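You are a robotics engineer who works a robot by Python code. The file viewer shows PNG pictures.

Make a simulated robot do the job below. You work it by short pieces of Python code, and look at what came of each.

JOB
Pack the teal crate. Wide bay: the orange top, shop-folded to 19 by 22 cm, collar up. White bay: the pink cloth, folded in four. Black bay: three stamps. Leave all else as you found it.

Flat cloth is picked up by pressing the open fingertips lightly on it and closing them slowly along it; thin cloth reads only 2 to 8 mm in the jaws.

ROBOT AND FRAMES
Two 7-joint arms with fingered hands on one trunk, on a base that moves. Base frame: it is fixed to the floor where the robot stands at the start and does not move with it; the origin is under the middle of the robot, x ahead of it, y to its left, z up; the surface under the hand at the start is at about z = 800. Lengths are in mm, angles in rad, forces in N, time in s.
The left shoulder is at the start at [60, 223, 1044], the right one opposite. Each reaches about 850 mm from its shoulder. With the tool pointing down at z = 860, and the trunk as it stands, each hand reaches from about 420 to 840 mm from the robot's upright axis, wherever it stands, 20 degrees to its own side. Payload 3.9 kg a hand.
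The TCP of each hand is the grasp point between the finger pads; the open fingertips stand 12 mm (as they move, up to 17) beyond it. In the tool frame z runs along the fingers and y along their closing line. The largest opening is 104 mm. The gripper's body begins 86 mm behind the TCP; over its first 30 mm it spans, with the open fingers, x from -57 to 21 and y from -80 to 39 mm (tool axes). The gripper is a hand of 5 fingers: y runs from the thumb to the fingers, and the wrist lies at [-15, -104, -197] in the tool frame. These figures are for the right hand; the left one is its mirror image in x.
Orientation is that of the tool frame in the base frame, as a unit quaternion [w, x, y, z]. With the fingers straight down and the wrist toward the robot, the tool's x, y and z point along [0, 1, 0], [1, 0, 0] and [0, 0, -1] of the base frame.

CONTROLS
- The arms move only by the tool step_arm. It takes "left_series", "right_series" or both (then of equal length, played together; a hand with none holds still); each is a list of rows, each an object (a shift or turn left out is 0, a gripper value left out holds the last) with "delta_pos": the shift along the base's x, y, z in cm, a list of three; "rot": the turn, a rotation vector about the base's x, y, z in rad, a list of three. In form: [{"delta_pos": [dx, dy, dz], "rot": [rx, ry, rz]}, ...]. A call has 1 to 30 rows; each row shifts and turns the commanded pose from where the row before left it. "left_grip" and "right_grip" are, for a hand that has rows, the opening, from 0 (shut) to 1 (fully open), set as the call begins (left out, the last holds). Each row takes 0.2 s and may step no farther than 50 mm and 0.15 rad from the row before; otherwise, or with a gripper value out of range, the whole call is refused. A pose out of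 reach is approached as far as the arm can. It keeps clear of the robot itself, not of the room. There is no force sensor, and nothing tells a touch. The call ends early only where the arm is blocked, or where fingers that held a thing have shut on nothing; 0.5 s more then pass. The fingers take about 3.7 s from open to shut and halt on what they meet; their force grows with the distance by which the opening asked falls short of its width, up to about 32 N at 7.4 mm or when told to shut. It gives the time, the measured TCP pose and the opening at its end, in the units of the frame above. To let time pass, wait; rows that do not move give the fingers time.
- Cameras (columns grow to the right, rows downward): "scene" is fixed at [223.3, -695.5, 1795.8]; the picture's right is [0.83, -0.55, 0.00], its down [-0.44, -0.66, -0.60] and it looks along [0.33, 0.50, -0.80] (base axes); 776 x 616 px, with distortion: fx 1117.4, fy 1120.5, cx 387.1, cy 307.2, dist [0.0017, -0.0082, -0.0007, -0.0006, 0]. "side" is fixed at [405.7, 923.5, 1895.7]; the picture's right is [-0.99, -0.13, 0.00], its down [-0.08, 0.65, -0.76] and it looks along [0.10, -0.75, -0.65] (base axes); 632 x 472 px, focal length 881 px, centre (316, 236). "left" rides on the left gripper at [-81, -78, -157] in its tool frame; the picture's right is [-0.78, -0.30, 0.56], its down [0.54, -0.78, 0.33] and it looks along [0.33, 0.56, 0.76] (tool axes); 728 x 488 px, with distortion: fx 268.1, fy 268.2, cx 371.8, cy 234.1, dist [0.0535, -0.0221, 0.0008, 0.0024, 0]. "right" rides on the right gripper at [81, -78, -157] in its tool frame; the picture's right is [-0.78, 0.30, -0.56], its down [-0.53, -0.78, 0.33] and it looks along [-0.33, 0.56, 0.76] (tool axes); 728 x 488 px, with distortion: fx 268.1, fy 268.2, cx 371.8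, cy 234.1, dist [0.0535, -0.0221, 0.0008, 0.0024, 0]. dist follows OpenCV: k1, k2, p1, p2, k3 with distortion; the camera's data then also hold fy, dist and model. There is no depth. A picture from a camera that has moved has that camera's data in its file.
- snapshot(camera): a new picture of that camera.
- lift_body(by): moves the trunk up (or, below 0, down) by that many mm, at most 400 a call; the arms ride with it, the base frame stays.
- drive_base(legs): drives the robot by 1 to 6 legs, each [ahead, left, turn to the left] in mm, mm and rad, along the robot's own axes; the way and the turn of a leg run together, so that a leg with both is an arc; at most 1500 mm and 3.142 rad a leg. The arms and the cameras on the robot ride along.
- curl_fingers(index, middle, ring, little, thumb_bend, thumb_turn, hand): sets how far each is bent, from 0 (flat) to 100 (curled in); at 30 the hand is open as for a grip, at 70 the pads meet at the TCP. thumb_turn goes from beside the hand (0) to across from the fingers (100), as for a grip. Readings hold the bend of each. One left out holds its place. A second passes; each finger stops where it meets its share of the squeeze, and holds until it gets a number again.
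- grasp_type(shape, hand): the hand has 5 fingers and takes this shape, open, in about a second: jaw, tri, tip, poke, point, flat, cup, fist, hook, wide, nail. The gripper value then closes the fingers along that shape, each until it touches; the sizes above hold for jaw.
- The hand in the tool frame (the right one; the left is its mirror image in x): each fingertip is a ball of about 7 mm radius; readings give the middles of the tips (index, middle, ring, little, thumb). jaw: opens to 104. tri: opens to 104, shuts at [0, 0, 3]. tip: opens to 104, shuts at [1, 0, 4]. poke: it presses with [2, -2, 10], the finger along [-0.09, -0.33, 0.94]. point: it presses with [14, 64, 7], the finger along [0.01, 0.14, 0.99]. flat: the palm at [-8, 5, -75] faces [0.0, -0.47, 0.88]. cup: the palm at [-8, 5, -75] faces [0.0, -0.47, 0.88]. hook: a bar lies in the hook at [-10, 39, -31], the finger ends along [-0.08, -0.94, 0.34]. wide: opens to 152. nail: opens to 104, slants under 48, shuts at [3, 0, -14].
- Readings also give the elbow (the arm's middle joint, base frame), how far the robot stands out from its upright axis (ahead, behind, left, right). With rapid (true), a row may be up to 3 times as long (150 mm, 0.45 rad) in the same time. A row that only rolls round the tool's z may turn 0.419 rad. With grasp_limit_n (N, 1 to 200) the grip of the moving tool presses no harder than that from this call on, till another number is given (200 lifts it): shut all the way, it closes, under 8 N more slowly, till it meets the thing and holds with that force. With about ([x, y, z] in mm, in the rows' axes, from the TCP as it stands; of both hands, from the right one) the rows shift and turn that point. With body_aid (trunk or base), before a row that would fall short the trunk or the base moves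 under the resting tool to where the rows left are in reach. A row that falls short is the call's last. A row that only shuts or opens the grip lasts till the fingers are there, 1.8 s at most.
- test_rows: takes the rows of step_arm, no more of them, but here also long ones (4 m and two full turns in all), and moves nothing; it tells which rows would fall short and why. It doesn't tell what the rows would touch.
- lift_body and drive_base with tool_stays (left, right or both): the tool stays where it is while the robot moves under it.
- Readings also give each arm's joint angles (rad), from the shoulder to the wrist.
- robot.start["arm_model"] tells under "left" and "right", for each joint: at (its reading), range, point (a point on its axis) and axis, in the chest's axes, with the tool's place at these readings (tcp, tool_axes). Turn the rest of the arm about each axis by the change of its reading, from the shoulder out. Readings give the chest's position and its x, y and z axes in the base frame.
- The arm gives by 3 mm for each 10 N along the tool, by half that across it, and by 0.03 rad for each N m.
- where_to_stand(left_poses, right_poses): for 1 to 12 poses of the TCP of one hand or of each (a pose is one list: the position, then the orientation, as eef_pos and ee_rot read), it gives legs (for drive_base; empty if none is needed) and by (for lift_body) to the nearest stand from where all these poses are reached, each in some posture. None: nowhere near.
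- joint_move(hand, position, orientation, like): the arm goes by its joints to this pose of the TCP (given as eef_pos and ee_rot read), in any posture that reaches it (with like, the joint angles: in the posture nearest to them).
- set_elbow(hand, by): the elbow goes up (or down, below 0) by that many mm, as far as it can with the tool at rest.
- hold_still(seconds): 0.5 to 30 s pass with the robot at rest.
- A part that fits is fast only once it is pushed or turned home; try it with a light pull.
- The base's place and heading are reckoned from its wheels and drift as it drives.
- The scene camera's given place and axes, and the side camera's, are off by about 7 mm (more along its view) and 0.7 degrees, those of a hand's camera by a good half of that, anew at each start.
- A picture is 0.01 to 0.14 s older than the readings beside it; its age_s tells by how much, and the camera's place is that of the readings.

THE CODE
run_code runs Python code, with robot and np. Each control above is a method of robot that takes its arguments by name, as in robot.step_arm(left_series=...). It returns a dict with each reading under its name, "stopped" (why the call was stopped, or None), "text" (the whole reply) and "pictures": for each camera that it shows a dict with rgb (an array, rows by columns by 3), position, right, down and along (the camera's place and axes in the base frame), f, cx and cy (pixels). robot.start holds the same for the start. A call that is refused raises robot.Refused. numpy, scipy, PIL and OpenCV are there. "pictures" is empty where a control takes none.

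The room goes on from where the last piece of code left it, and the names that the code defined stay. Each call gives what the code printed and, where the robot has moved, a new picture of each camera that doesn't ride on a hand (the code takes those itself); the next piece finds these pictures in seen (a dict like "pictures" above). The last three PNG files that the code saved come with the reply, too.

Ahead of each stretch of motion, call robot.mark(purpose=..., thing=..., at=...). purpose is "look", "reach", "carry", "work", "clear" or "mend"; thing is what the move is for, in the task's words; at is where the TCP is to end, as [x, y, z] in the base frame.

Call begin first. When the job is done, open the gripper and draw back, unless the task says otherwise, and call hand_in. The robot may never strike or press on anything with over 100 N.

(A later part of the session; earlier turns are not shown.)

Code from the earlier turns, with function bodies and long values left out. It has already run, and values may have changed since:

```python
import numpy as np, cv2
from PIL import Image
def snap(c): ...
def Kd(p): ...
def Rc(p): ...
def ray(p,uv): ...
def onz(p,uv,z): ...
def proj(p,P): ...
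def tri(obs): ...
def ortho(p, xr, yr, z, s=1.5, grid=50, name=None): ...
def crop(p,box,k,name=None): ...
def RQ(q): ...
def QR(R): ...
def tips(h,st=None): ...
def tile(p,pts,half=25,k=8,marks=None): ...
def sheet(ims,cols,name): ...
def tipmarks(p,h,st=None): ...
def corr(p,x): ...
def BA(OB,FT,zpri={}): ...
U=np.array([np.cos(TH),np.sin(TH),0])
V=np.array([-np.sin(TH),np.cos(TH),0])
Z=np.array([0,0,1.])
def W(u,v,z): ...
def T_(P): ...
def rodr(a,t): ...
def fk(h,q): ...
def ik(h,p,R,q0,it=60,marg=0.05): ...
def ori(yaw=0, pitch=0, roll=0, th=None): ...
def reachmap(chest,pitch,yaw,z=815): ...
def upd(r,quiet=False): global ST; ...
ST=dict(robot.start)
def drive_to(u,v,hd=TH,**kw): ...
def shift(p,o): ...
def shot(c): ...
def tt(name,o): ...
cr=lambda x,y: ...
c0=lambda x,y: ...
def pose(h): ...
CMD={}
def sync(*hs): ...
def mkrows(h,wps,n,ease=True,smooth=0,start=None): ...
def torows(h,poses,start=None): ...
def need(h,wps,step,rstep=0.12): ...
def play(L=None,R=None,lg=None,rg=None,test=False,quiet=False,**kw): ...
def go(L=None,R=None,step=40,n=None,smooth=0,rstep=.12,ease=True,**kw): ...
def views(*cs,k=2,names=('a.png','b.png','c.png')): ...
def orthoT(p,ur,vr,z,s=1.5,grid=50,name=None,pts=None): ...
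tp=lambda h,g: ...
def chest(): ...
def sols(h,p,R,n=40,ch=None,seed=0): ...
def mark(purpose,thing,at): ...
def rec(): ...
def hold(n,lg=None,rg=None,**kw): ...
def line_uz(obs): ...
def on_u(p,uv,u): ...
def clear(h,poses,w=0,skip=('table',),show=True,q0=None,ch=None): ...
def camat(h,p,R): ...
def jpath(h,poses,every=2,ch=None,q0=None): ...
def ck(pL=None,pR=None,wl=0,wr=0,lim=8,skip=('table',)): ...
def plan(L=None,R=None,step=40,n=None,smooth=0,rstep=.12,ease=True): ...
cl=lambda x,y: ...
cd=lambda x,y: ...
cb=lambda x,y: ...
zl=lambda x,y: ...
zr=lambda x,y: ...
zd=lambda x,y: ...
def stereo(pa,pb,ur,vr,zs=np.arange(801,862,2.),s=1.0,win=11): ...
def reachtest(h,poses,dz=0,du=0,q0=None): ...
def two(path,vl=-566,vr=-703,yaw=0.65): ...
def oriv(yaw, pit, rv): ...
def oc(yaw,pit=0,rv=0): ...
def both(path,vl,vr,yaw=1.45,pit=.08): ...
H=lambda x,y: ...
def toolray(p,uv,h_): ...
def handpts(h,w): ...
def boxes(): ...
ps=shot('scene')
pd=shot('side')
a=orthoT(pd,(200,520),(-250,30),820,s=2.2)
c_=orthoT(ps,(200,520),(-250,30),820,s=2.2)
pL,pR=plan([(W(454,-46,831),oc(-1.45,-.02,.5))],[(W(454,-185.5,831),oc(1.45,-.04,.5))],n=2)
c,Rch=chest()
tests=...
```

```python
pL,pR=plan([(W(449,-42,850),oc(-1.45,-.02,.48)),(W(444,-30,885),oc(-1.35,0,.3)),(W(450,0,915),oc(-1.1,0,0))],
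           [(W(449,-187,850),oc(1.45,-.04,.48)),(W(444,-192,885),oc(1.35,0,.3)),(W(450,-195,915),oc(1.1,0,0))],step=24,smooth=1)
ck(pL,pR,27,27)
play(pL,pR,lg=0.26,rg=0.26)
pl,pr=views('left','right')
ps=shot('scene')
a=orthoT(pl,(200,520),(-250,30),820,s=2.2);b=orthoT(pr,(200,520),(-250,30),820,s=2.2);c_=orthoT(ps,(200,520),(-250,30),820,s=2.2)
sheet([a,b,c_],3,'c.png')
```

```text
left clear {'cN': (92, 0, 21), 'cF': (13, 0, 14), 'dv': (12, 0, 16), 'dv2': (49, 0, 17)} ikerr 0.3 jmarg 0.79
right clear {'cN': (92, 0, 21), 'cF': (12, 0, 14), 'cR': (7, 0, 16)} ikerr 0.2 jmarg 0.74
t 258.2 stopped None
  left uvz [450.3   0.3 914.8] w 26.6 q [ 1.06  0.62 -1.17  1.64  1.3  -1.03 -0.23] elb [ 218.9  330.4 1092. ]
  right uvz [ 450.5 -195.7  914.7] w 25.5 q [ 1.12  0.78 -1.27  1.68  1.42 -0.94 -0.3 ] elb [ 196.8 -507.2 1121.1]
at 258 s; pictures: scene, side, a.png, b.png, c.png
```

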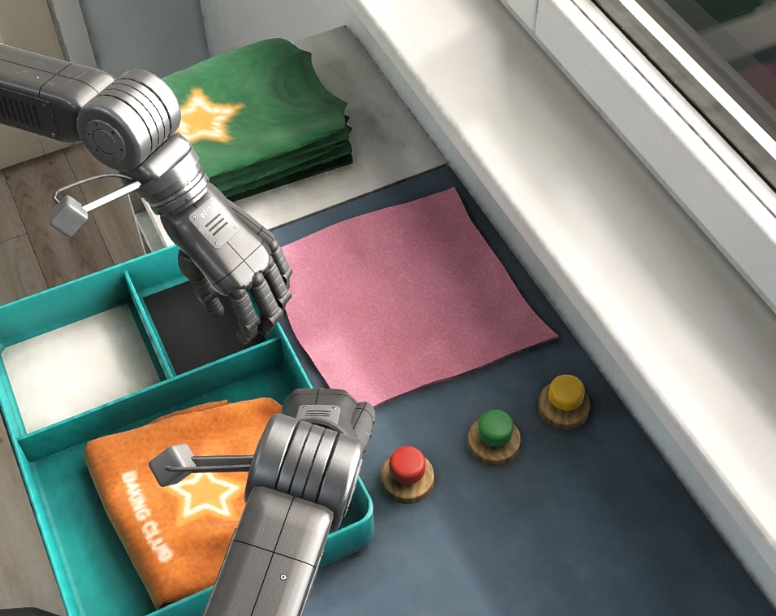

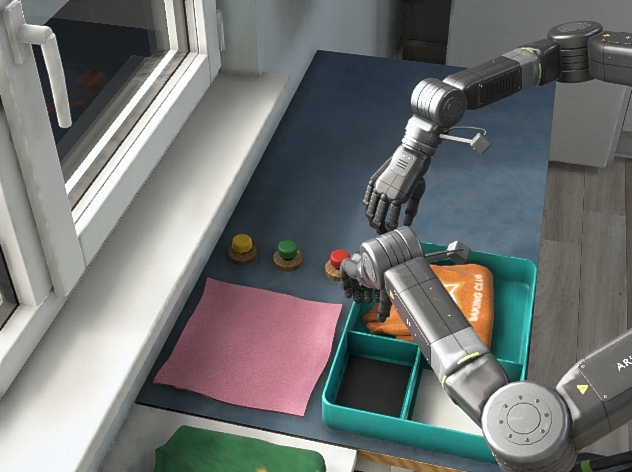

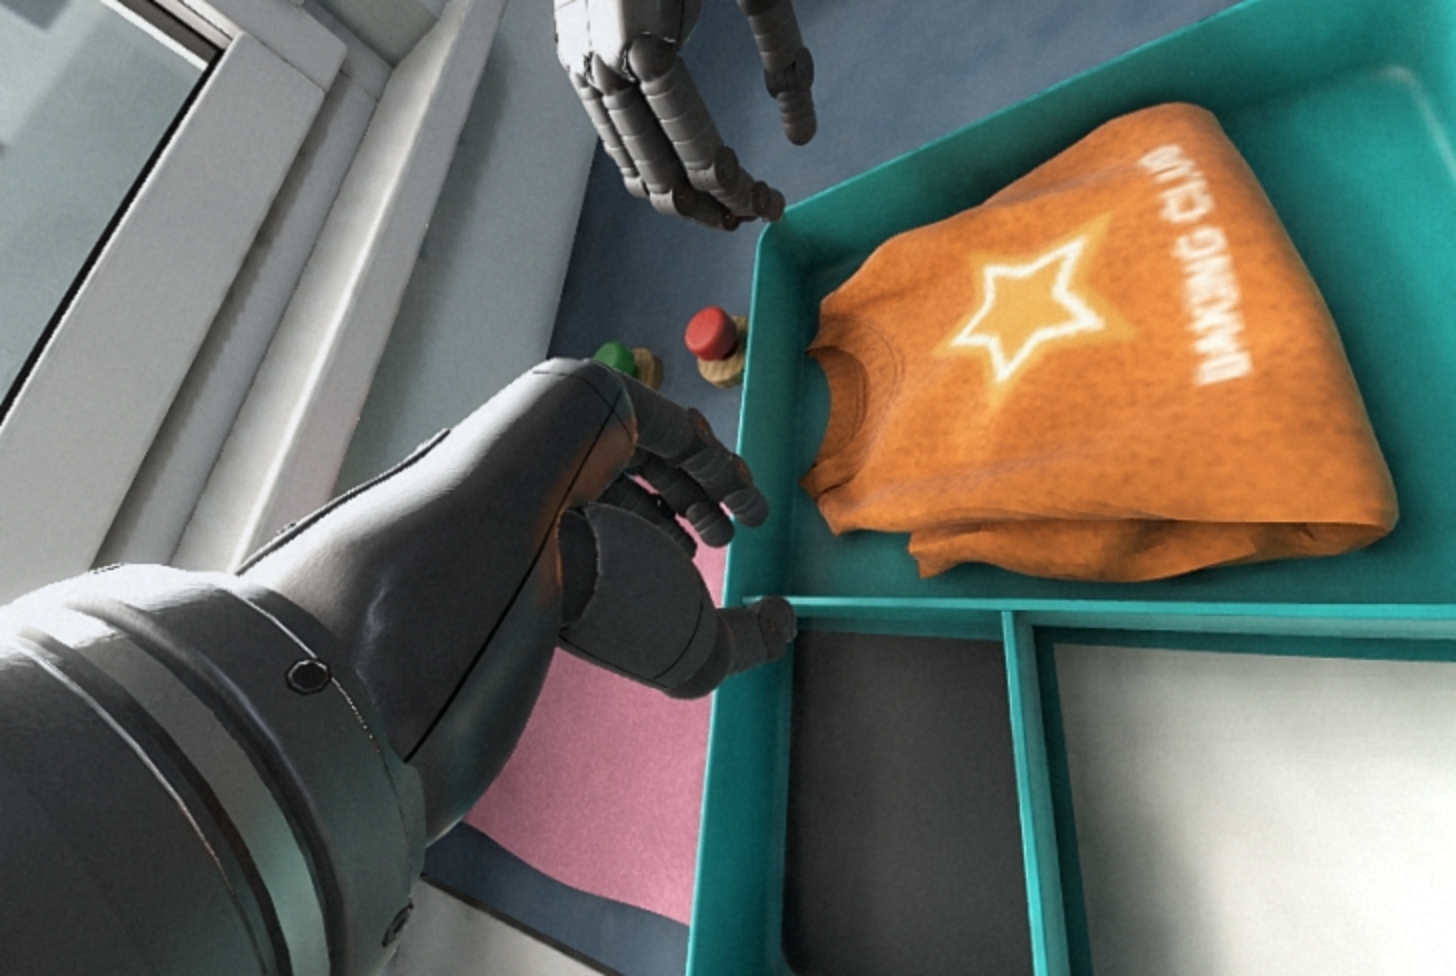

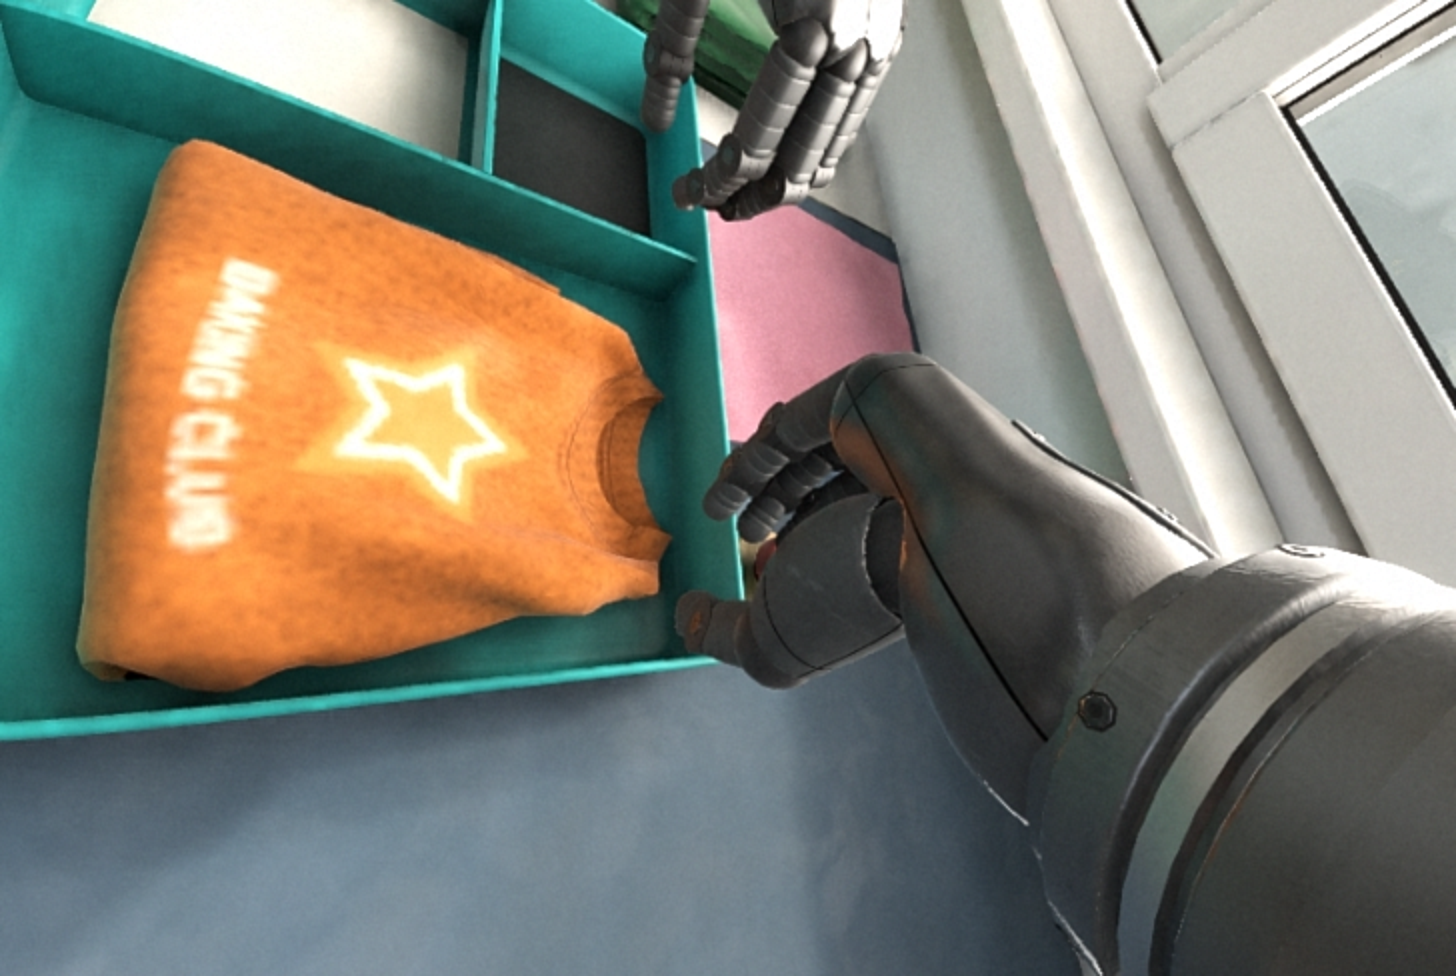

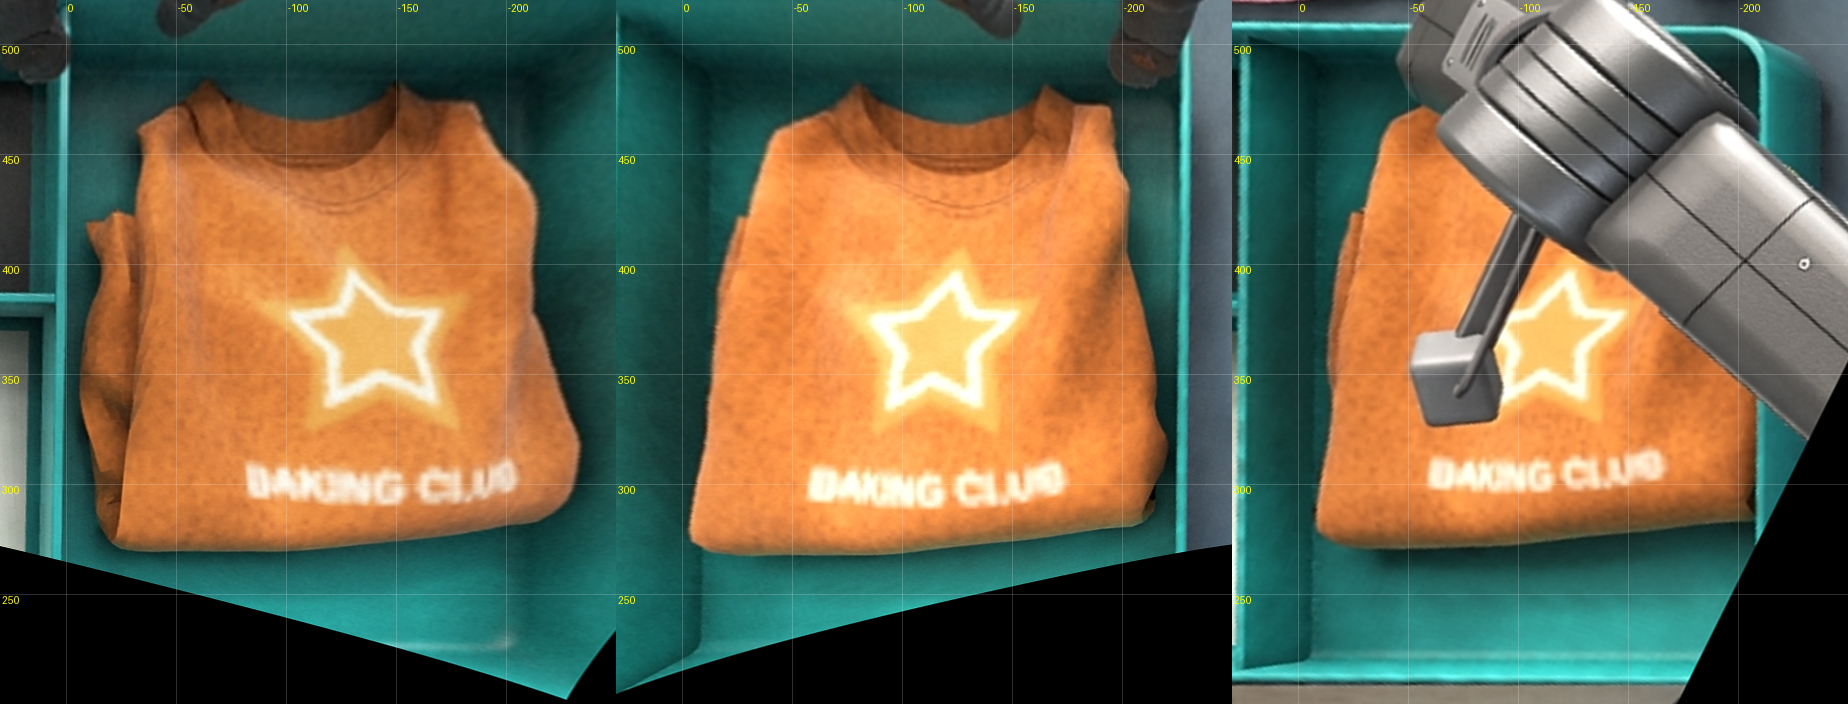

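```python
from scipy import ndimage as ndi
def orange(p):
    I=p['rgb'].astype(float);r,g,b=I[...,0],I[...,1],I[...,2]
    m=(r>1.25*g)&(r>1.6*b)&(r>45)|((r>200)&(r>b+25)&(r>=g))
    l,n=ndi.label(m);m=l==(np.argmax(np.bincount(l.ravel())[1:])+1)
    return ndi.binary_fill_holes(m)
def hull(pics,maskf,ur,vr,zr,s=1.5):
    us=np.arange(ur[0],ur[1],s);vs=np.arange(vr[0],vr[1],s);zs=np.arange(zr[0],zr[1],2.)
    A,B,C=np.meshgrid(us,vs,zs,indexing='ij');P=A.reshape(-1,1)*U+B.reshape(-1,1)*V+C.reshape(-1,1)*Z
    ok=np.ones(len(P),bool)
    for p in pics:
        m=maskf(p);uv=np.round(proj(p,P)).astype(int);ins=(uv[:,0]>=0)&(uv[:,0]<m.shape[1])&(uv[:,1]>=0)&(uv[:,1]<m.shape[0])
        k=np.ones(len(P),bool);k[ins]=m[uv[ins,1],uv[ins,0]];ok&=k
    return us,vs,zs,ok.reshape(A.shape)
us,vs,zs,Hh=hull([pl,pr],orange,(250,505),(-235,10),(804,856))
for z0,z1 in((806,816),(816,830),(830,845)):
    F=Hh[:,:,(zs>=z0)&(zs<z1)].any(2);pts=np.array([(us[i],vs[j]) for i,j in zip(*np.nonzero(F))],np.float32)
    print(z0,z1,cv2.minAreaRect(pts),pts.min(0),pts.max(0))
for u in range(280,480,20):
    i=np.argmin(abs(us-u));print(u,[(int(z),round(vs[Hh[i,:,k]].max()),round(vs[Hh[i,:,k]].min())) for k,z in enumerate(zs) if z in(808,816,826,836) and Hh[i,:,k].any()])
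zm,cm=stereo(pl,pr,(260,500),(-230,0),s=1.0,win=15)
for u in range(285,480,20): print(u,[int(np.median(zm[500-u-4:500-u+5,-v-4:-v+5])) for v in range(-30,-215,-20)])
for nm,a_,b_ in [('tipL',(801,484),(663,398)),('tipR',(807,350),(672,539)),('starTop',(952,344),(506,450)),('starL',(1002,381),(462,366)),('starBL',(1100,326),(348,361)),('starBR',(1082,242),(335,455)),('hemL',(923,578),(560,290))]:
    tt(nm,[(pl,H(*a_)),(pr,H(*b_))])
```

```text
806 816 ((379.59588623046875, -108.56114959716797), (221.4823760986328, 209.0179901123047), 6.115502834320068) [ 266.5 -220. ] [487.   -8.5]
816 830 ((376.3554992675781, -109.0020523071289), (210.02386474609375, 209.70980834960938), 6.009005546569824) [ 269.5 -220. ] [479.5  -8.5]
830 845 ((366.80859375, -135.70407104492188), (225.26036071777344, 209.82785034179688), 83.0887680053711) [ 250. -235.] [469. -13.]
280 [(808, -19, -199), (816, -19, -186), (826, -18, -169), (836, -19, -142)]
300 [(808, -18, -214), (816, -16, -214), (826, -13, -214), (836, -20, -211)]
320 [(808, -13, -218), (816, -12, -220), (826, -16, -220), (836, -25, -216)]
340 [(808, -8, -214), (816, -10, -214), (826, -19, -216), (836, -26, -208)]
360 [(808, -10, -212), (816, -12, -212), (826, -20, -212), (836, -28, -202)]
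380 [(808, -14, -208), (816, -14, -208), (826, -22, -206), (836, -31, -196)]
400 [(808, -19, -202), (816, -18, -204), (826, -25, -204), (836, -34, -194)]
420 [(808, -14, -200), (816, -22, -200), (826, -32, -202), (836, -44, -196)]
440 [(808, -37, -200), (816, -36, -200), (826, -42, -198), (836, -50, -186)]
460 [(808, -38, -194), (816, -38, -194), (826, -54, -186), (836, -70, -174)]
285 [837, 841, 841, 841, 835, 833, 821, 823, 823, 827]
305 [837, 843, 841, 839, 847, 849, 851, 847, 843, 835]
325 [835, 841, 839, 853, 841, 849, 849, 843, 853, 833]
345 [837, 841, 833, 839, 841, 847, 847, 849, 839, 827]
365 [837, 841, 823, 837, 837, 841, 839, 813, 855, 825]
385 [837, 857, 825, 833, 831, 831, 833, 851, 841, 825]
405 [833, 833, 819, 823, 825, 821, 837, 849, 837, 829]
425 [837, 833, 849, 839, 841, 837, 817, 829, 833, 831]
445 [819, 819, 811, 809, 815, 801, 809, 807, 821, 827]
465 [853, 807, 811, 811, 817, 805, 805, 813, 815, 833]
tipL uvz [492.2 -70.7 801. ] [0.1, 0.1]
tipR uvz [ 490.1 -162.7  804.3] [0.2, 0.2]
starTop uvz [ 396.9 -127.2  822.2] [0.1, 0.1]
starL uvz [374.9 -93.8 833.5] [0.4, 0.4]
starBL uvz [ 336.3 -105.4  840.8] [0.4, 0.4]
starBR uvz [ 337.1 -145.9  844.8] [0.7, 0.7]
hemL uvz [425.1 -12.5 801.7] [2.5, 2.5]
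at 258 s; pictures: none, as the robot has not moved
```

```python
mark('work','orange top (tuck the sides to 19 cm)',W(345,-84,808))
a=orthoT(pl,(200,520),(-40,40),848,s=4,grid=10);b=orthoT(pr,(200,520),(-40,40),848,s=4,grid=10);c_=orthoT(pl,(200,520),(-260,-180),855,s=4,grid=10);d_=orthoT(pr,(200,520),(-260,-180),855,s=4,grid=10)
sheet([a,b,c_,d_],4,'a.png')
r=upd(robot.curl_fingers(index=30,middle=30,ring=30,little=30,thumb_bend=25,thumb_turn=0,hand='right'));rec()
```

```text
t 259.5 stopped None
  left uvz [450.4   0.4 914.6] w 26.6 q [ 1.06  0.62 -1.17  1.64  1.3  -1.03 -0.23] elb [ 218.9  330.4 1092. ]
  right uvz [ 450.5 -195.4  914.9] w 113.7 q [ 1.13  0.78 -1.27  1.67  1.42 -0.94 -0.29] elb [ 196.8 -507.2 1121.1]
left 26.6 [60.0, 59.0, 60.0, 60.0, 60.0, 100.0] [[-5.3, 20.2, 3.9], [11.2, 21.3, 4.4], [28.2, 20.6, 0.3], [43.3, 23.2, -11.9], [-0.4, -21.8, 3.1]]
right 113.7 [35.0, 30.0, 30.0, 34.0, 29.0, 61.0] [[6.2, 53.5, 4.0], [-10.6, 59.4, 4.3], [-27.3, 59.6, -0.8], [-40.9, 54.1, -17.1], [60.5, -62.2, -14.9]]
at 259 s; pictures: scene, side, a.png
```

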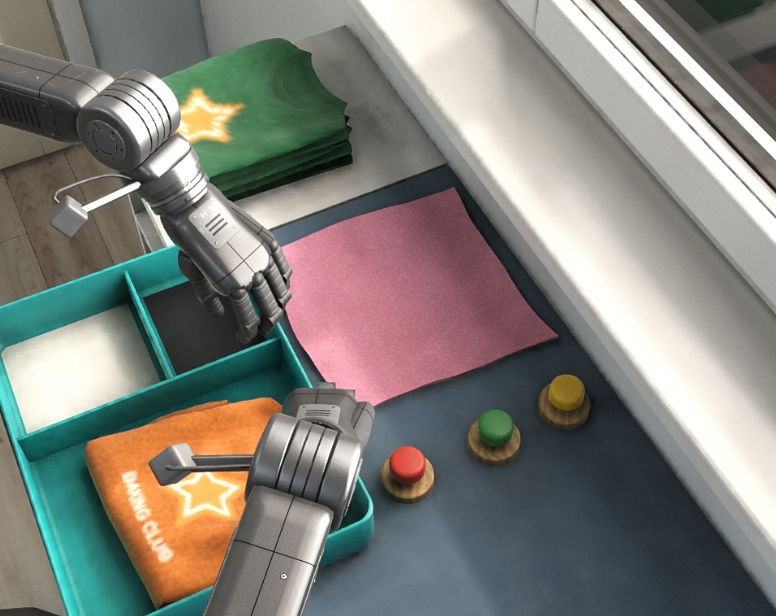

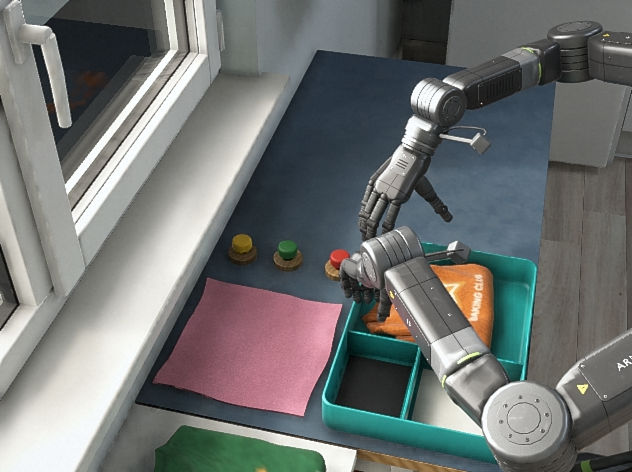

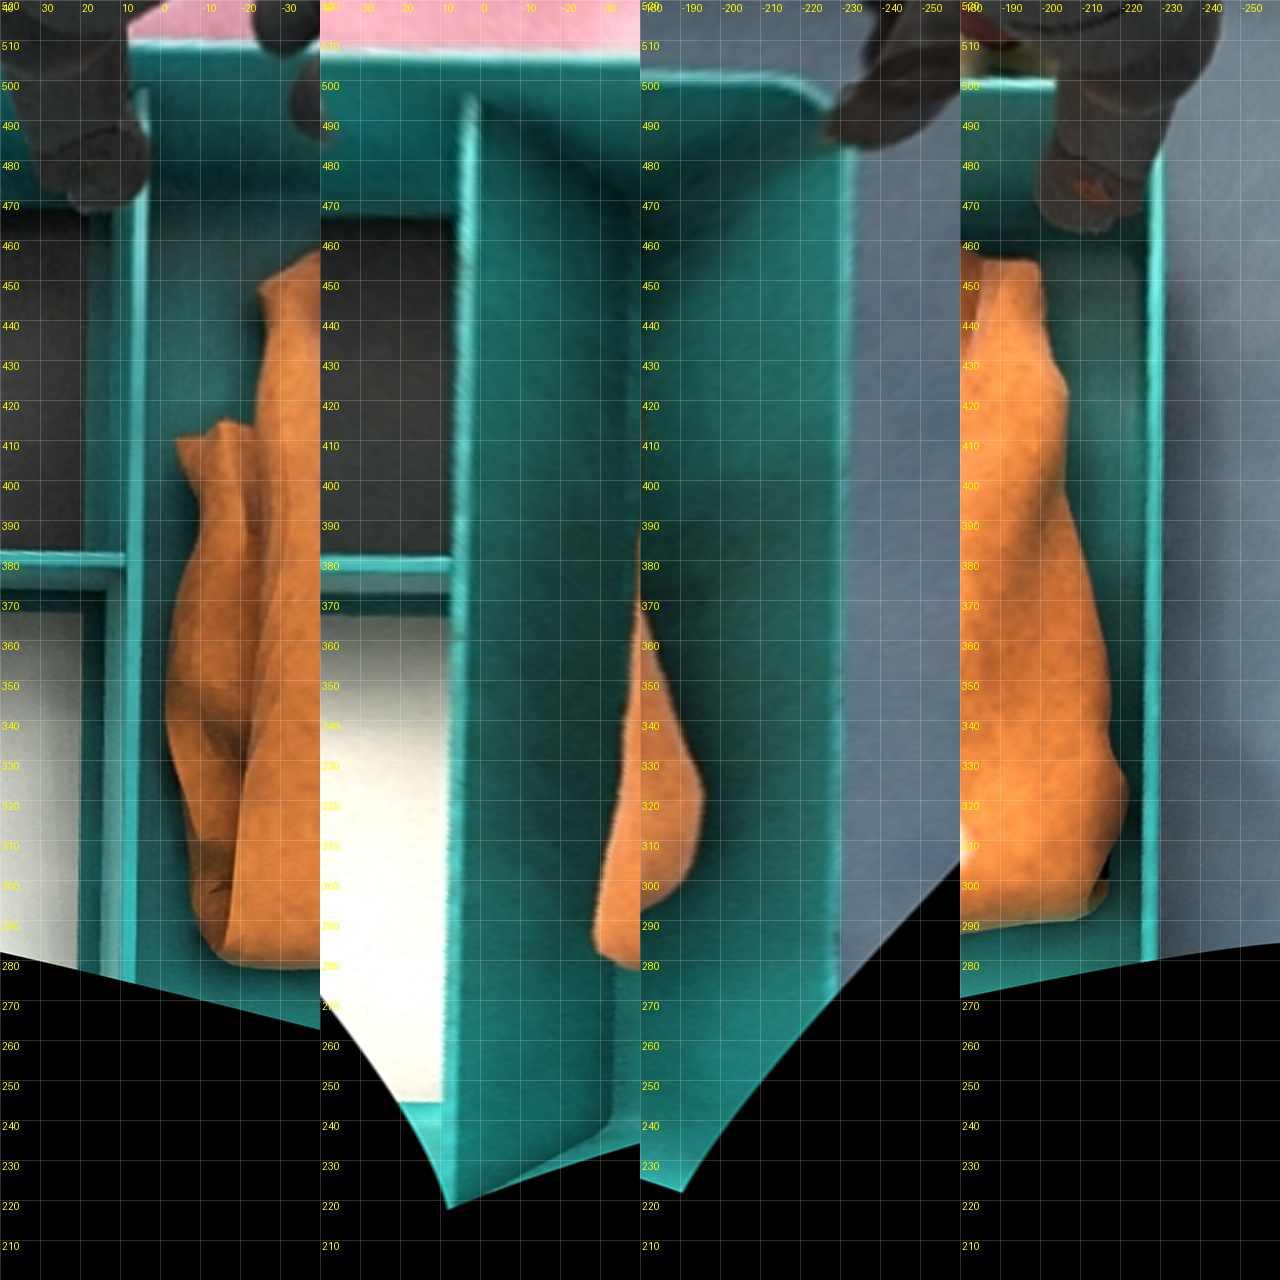

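```python
r=robot.snapshot(camera='scene');print({k:r[k] for k in r if 'right_bend' in k or 'right_fingertips' in k or k=='time'})
Image.fromarray(r['pictures']['scene']['rgb']).save('a.png')
```

```text
{}
at 259 s; pictures: a.png
```

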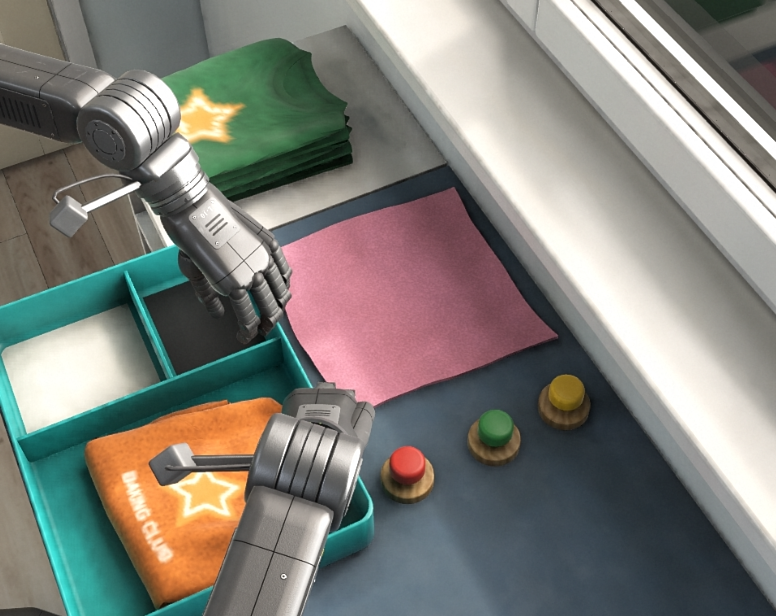

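```python
oK=oc(1.57,0.2)
def rake(u,v,z,o=oK,tip=(-11,59.4,4.3)): return (W(u,v,z)-o.apply(tip),o)
pL,pR=plan([(W(450,90,925),oc(-1.2,0,0))],[(W(400,-130,905),oc(1.35,.1)),rake(350,-7,868)],step=30,smooth=1)
if ck(pL,pR,27,104,lim=0):
    play(pL,pR);rec()
    pl,pr=views('left','right')
```

```text
left clear {'cF': (54, 0, 14), 'cL': (79, 7, 16), 'dv': (56, 0, 13), 'dv2': (81, 0, 16)} ikerr 0.3 jmarg 0.87
right clear {'cN': (105, 7, 11), 'cF': (51, 0, 13), 'cR': (44, 2, 16), 'dv': (15, 7, 13), 'dv2': (21, 7, 14)} ikerr 0.3 jmarg 0.73
t 261.7 stopped None
  left uvz [450.1  90.8 924.5] w 26.6 q [ 1.03  0.8  -1.09  1.61  1.54 -1.09 -0.58] elb [ 185.7  377.6 1106. ]
  right uvz [338.2 -65.7 859.9] w 145.9 q [ 0.93  0.63 -1.34  1.78  1.52 -0.78 -0.67] elb [ 196. -469. 1062.]
left 26.6 [60.0, 59.0, 60.0, 60.0, 60.0, 100.0] [[-5.3, 20.2, 3.9], [11.2, 21.3, 4.4], [28.2, 20.6, 0.3], [43.3, 23.2, -11.9], [-0.4, -21.8, 3.1]]
right 145.9 [30.0, 30.0, 30.0, 30.0, 29.0, 1.0] [[6.5, 59.7, 3.1], [-10.6, 59.4, 4.3], [-27.3, 59.6, -0.8], [-44.0, 56.4, -18.8], [108.0, -32.6, -82.3]]
at 262 s; pictures: scene, side, a.png, b.png
```

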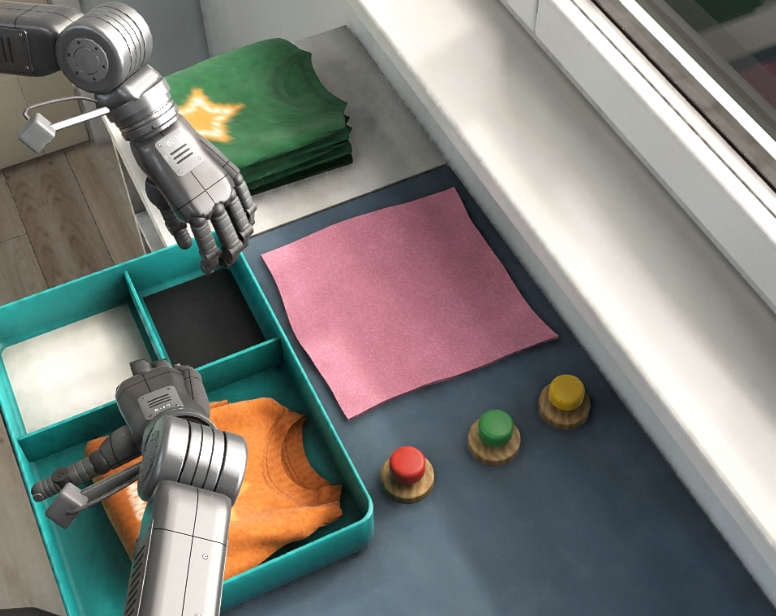

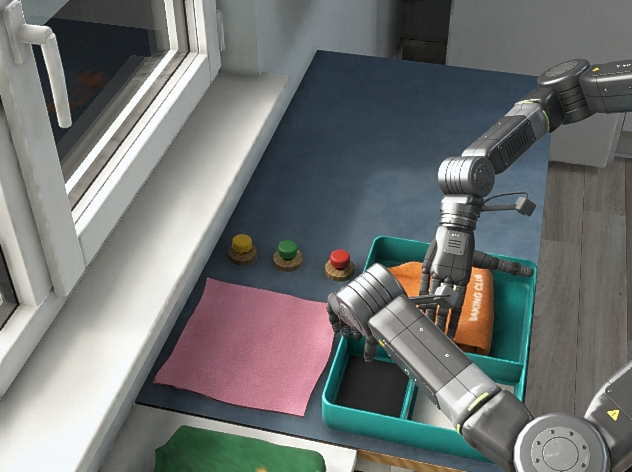

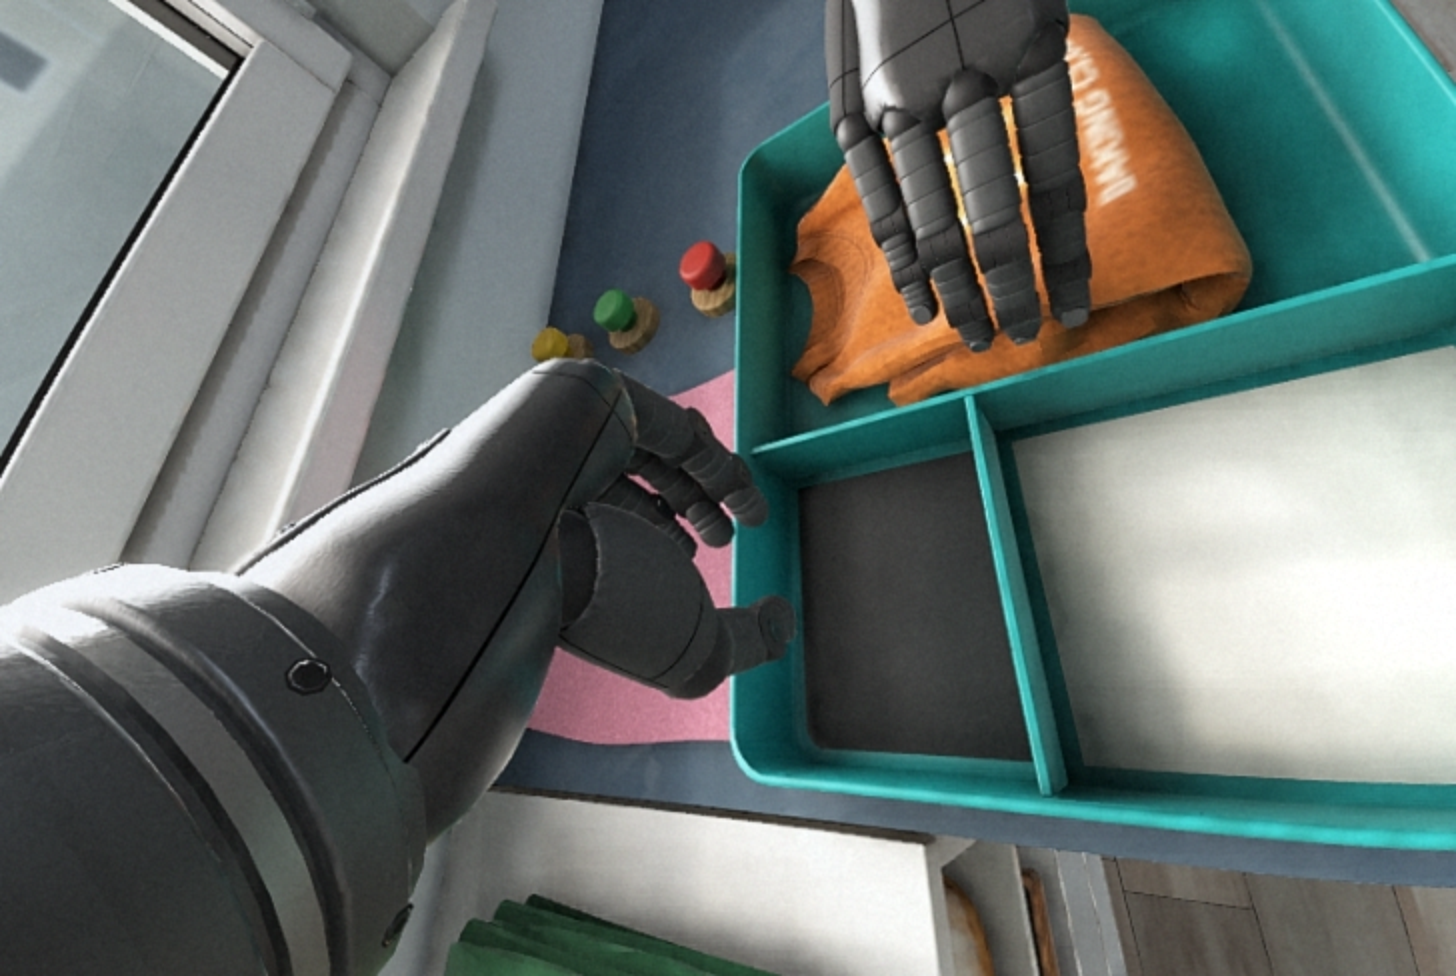

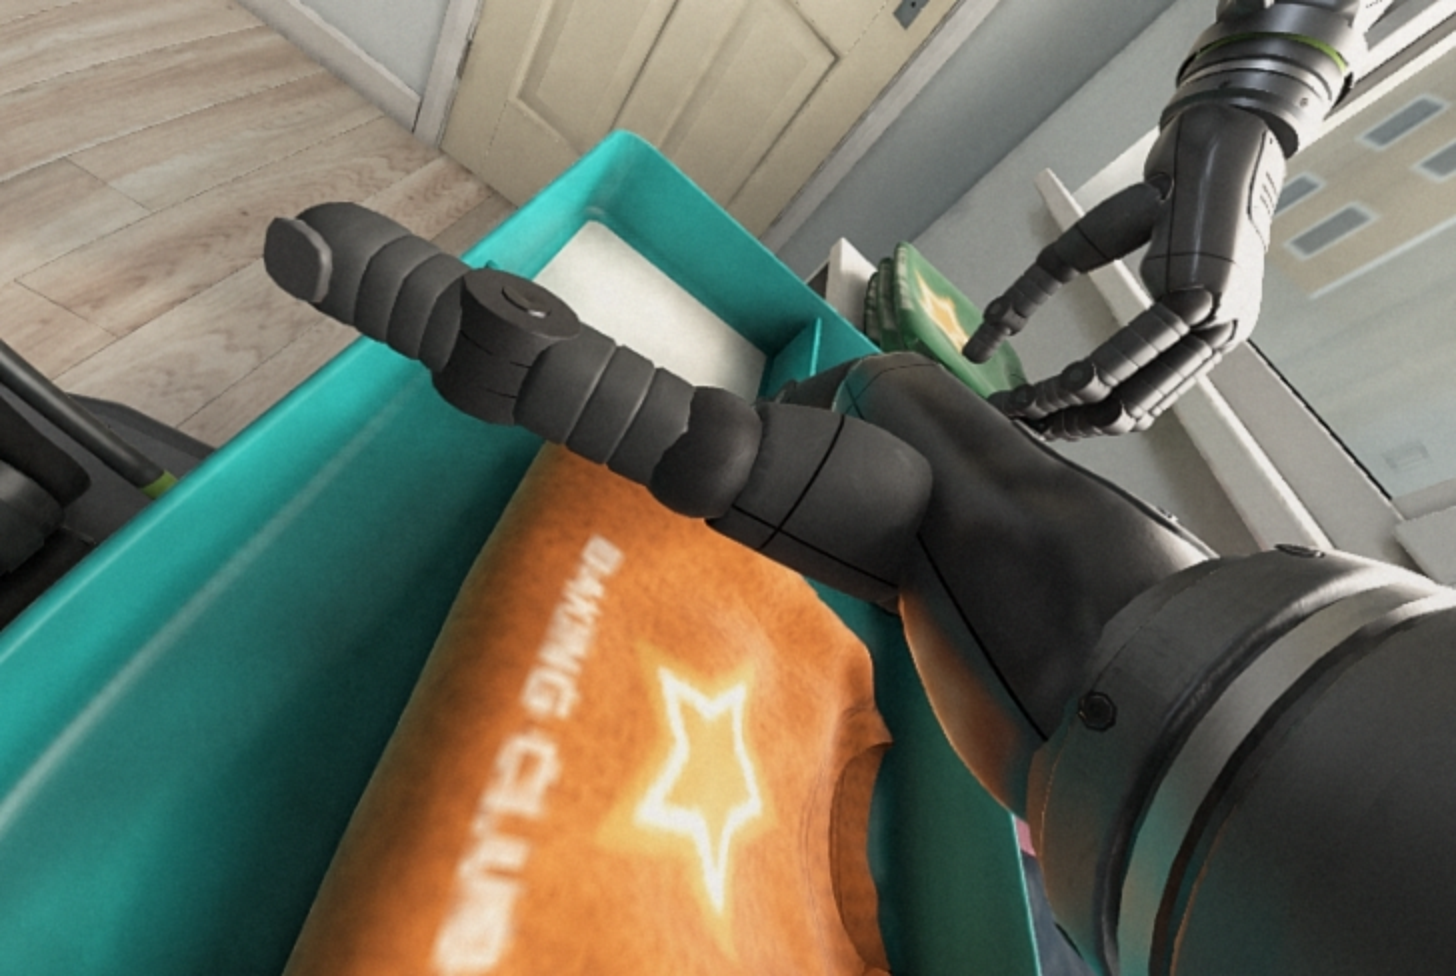

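```python
pL,pR=plan(None,[rake(348,-6.5,835),rake(347,-7,814),rake(347,-16,813),rake(348,-27,816)],step=12,smooth=0)
if ck(pL,pR,27,104,lim=-8):
    play(pL,pR)
    pl,pr=views('left','right')
```

```text
right clear {'cN': (65, 5, 21), 'cF': (100, 7, 0), 'cR': (56, 7, 19), 'dv': (3, 3, 12), 'dv2': (10, 3, 15)} ikerr 0.2 jmarg 0.75
t 263.7 stopped None
  left uvz [450.1  91.6 924.5] w 26.6 q [ 1.03  0.8  -1.09  1.61  1.54 -1.09 -0.58] elb [ 185.7  377.6 1106. ]
  right uvz [336.6 -85.9 808.6] w 145.9 q [ 0.83  0.65 -1.33  1.69  1.56 -0.73 -0.85] elb [ 177.3 -472.4 1042. ]
at 266 s; pictures: scene, side, a.png, b.png
```

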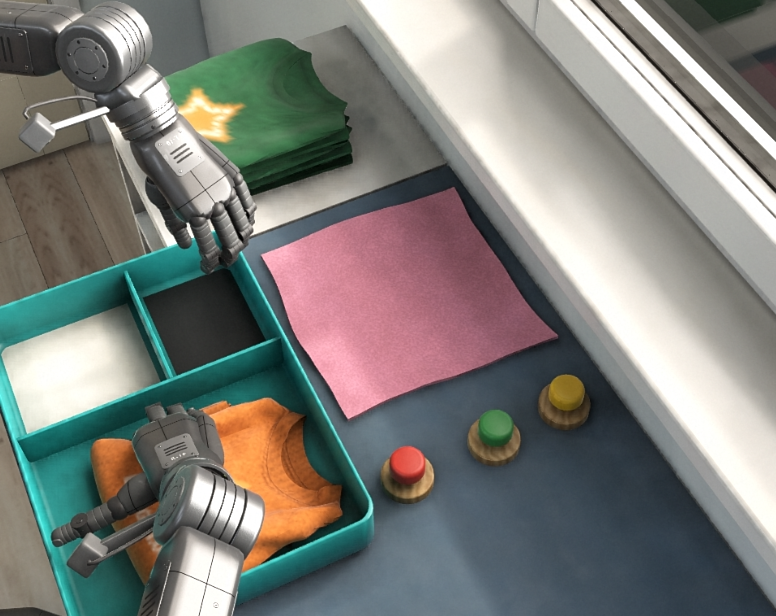

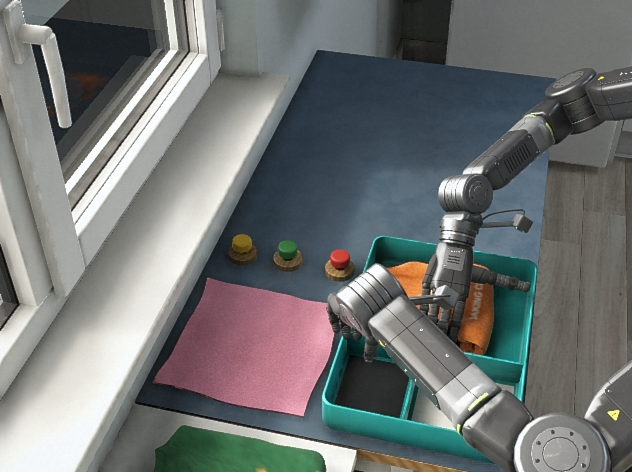

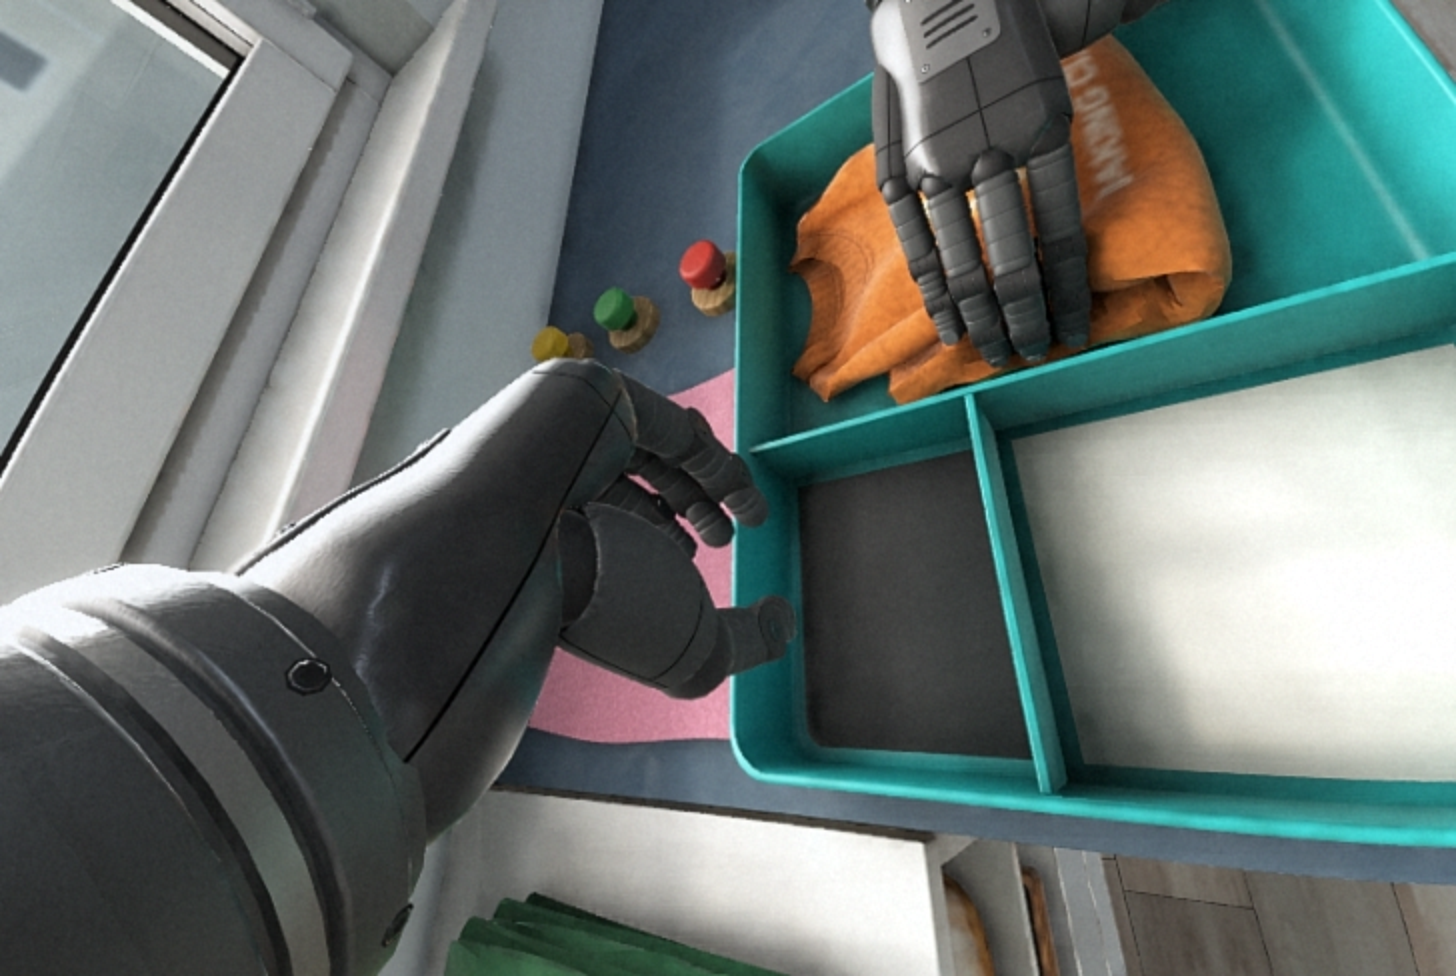

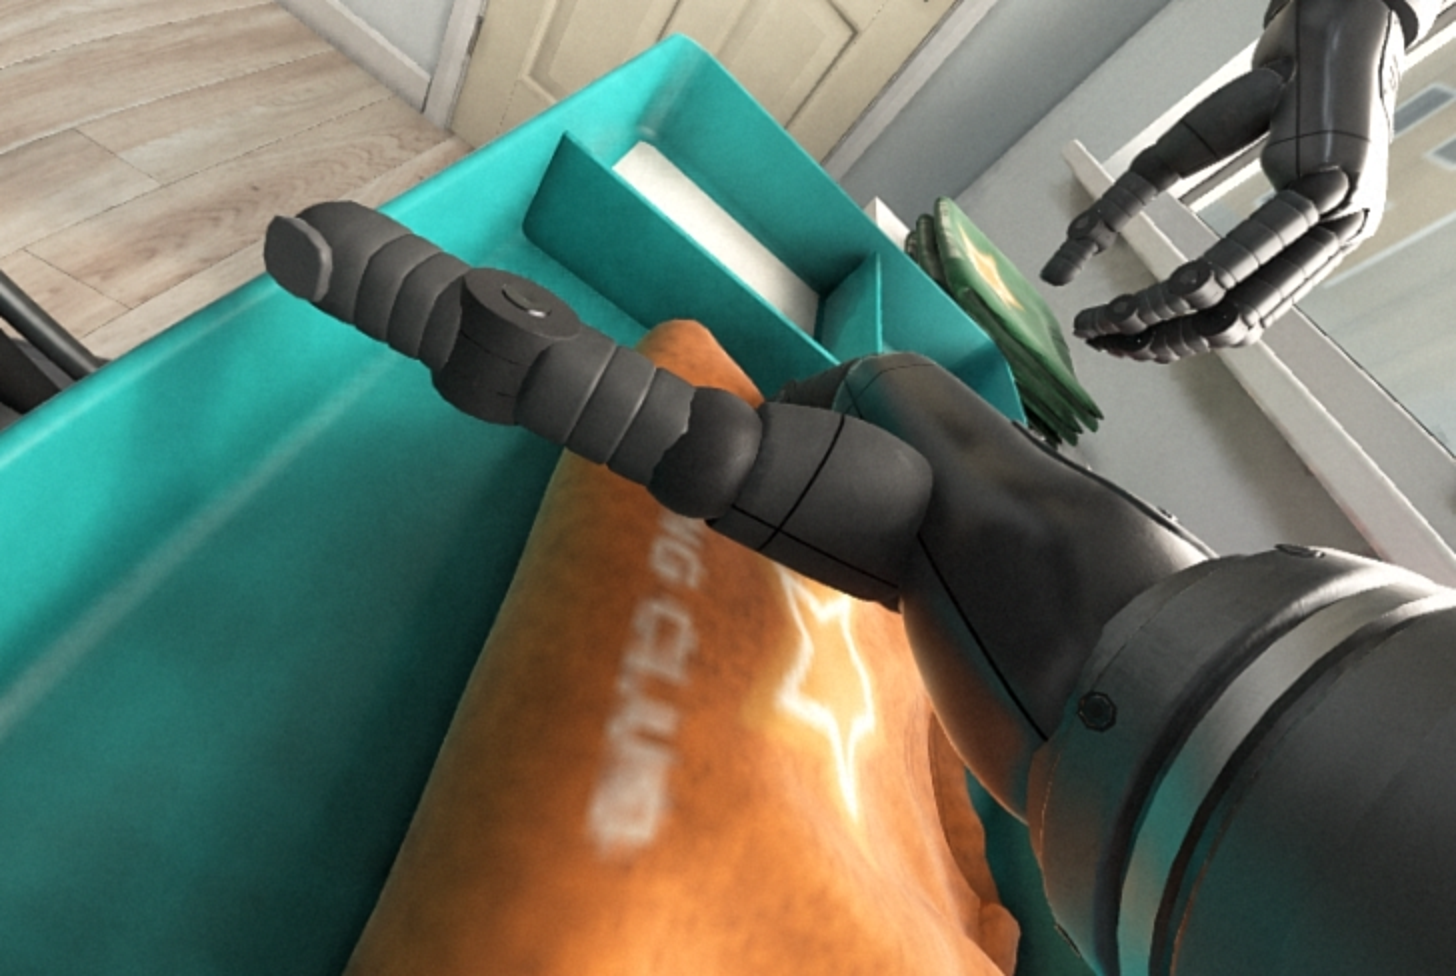

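```python
pL,pR=plan(None,[rake(352,-13,815),rake(380,-9,815),rake(408,-7.5,813),rake(409,-16,813),rake(409,-28,815),rake(408,-18,818),rake(404,-15,850),rake(385,-50,885),rake(335,-180,885),rake(320,-216,866)],step=22,smooth=0)
print(len(pR))
pA=mkrows('right',[rake(352,-13,815),rake(380,-9,815),rake(408,-7.5,813),rake(409,-16,813),rake(409,-28,815)],9)
if ck(None,pA,27,104,lim=0):
    play(None,pA)
    pL,pR=plan(None,[rake(408,-17,819),rake(404,-15,855),rake(385,-50,885),rake(335,-180,885),rake(320,-216.5,866)],step=34,smooth=0)
    if ck(None,pR,27,104,lim=0):
        play(None,pR)
    pl,pr=views('left','right')
    ps=shot('scene');pd=shot('side')
    a=orthoT(pl,(200,520),(-250,30),815,s=2.2);b=orthoT(pd,(200,520),(-250,30),815,s=2.2);c_=orthoT(ps,(200,520),(-250,30),815,s=2.2)
    sheet([a,b,c_],3,'c.png')
```

```text
18
right clear {'cN': (68, 0, 21), 'cF': (39, 7, 0), 'cR': (55, 8, 19), 'dv': (4, 5, 12), 'dv2': (7, 5, 12)} ikerr 0.4 jmarg 0.84
t 273.0 stopped None
  left uvz [450.1  91.7 924.4] w 26.6 q [ 1.03  0.8  -1.09  1.62  1.54 -1.09 -0.58] elb [ 185.5  378.5 1106. ]
  right uvz [397.2 -86.2 807.2] w 145.9 q [ 0.89  0.54 -1.28  1.43  1.71 -0.82 -1.03] elb [ 200.5 -441.2 1042. ]
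right clear {'cN': (76, 9, 11), 'cF': (42, 0, 0), 'cR': (2, 5, 16), 'dv': (12, 1, 13), 'dv2': (16, 1, 12)} ikerr 0.3 jmarg 0.66
t 276.1 stopped None
  left uvz [449.9  90.7 924.7] w 26.6 q [ 1.03  0.8  -1.09  1.61  1.54 -1.09 -0.58] elb [ 185.7  377.6 1106. ]
  right uvz [ 307.9 -276.   858.2] w 145.9 q [ 0.74  1.15 -1.15  1.83  2.   -0.89 -1.3 ] elb [  79.3 -581.6 1118. ]
at 276 s; pictures: scene, side, a.png, b.png, c.png
```

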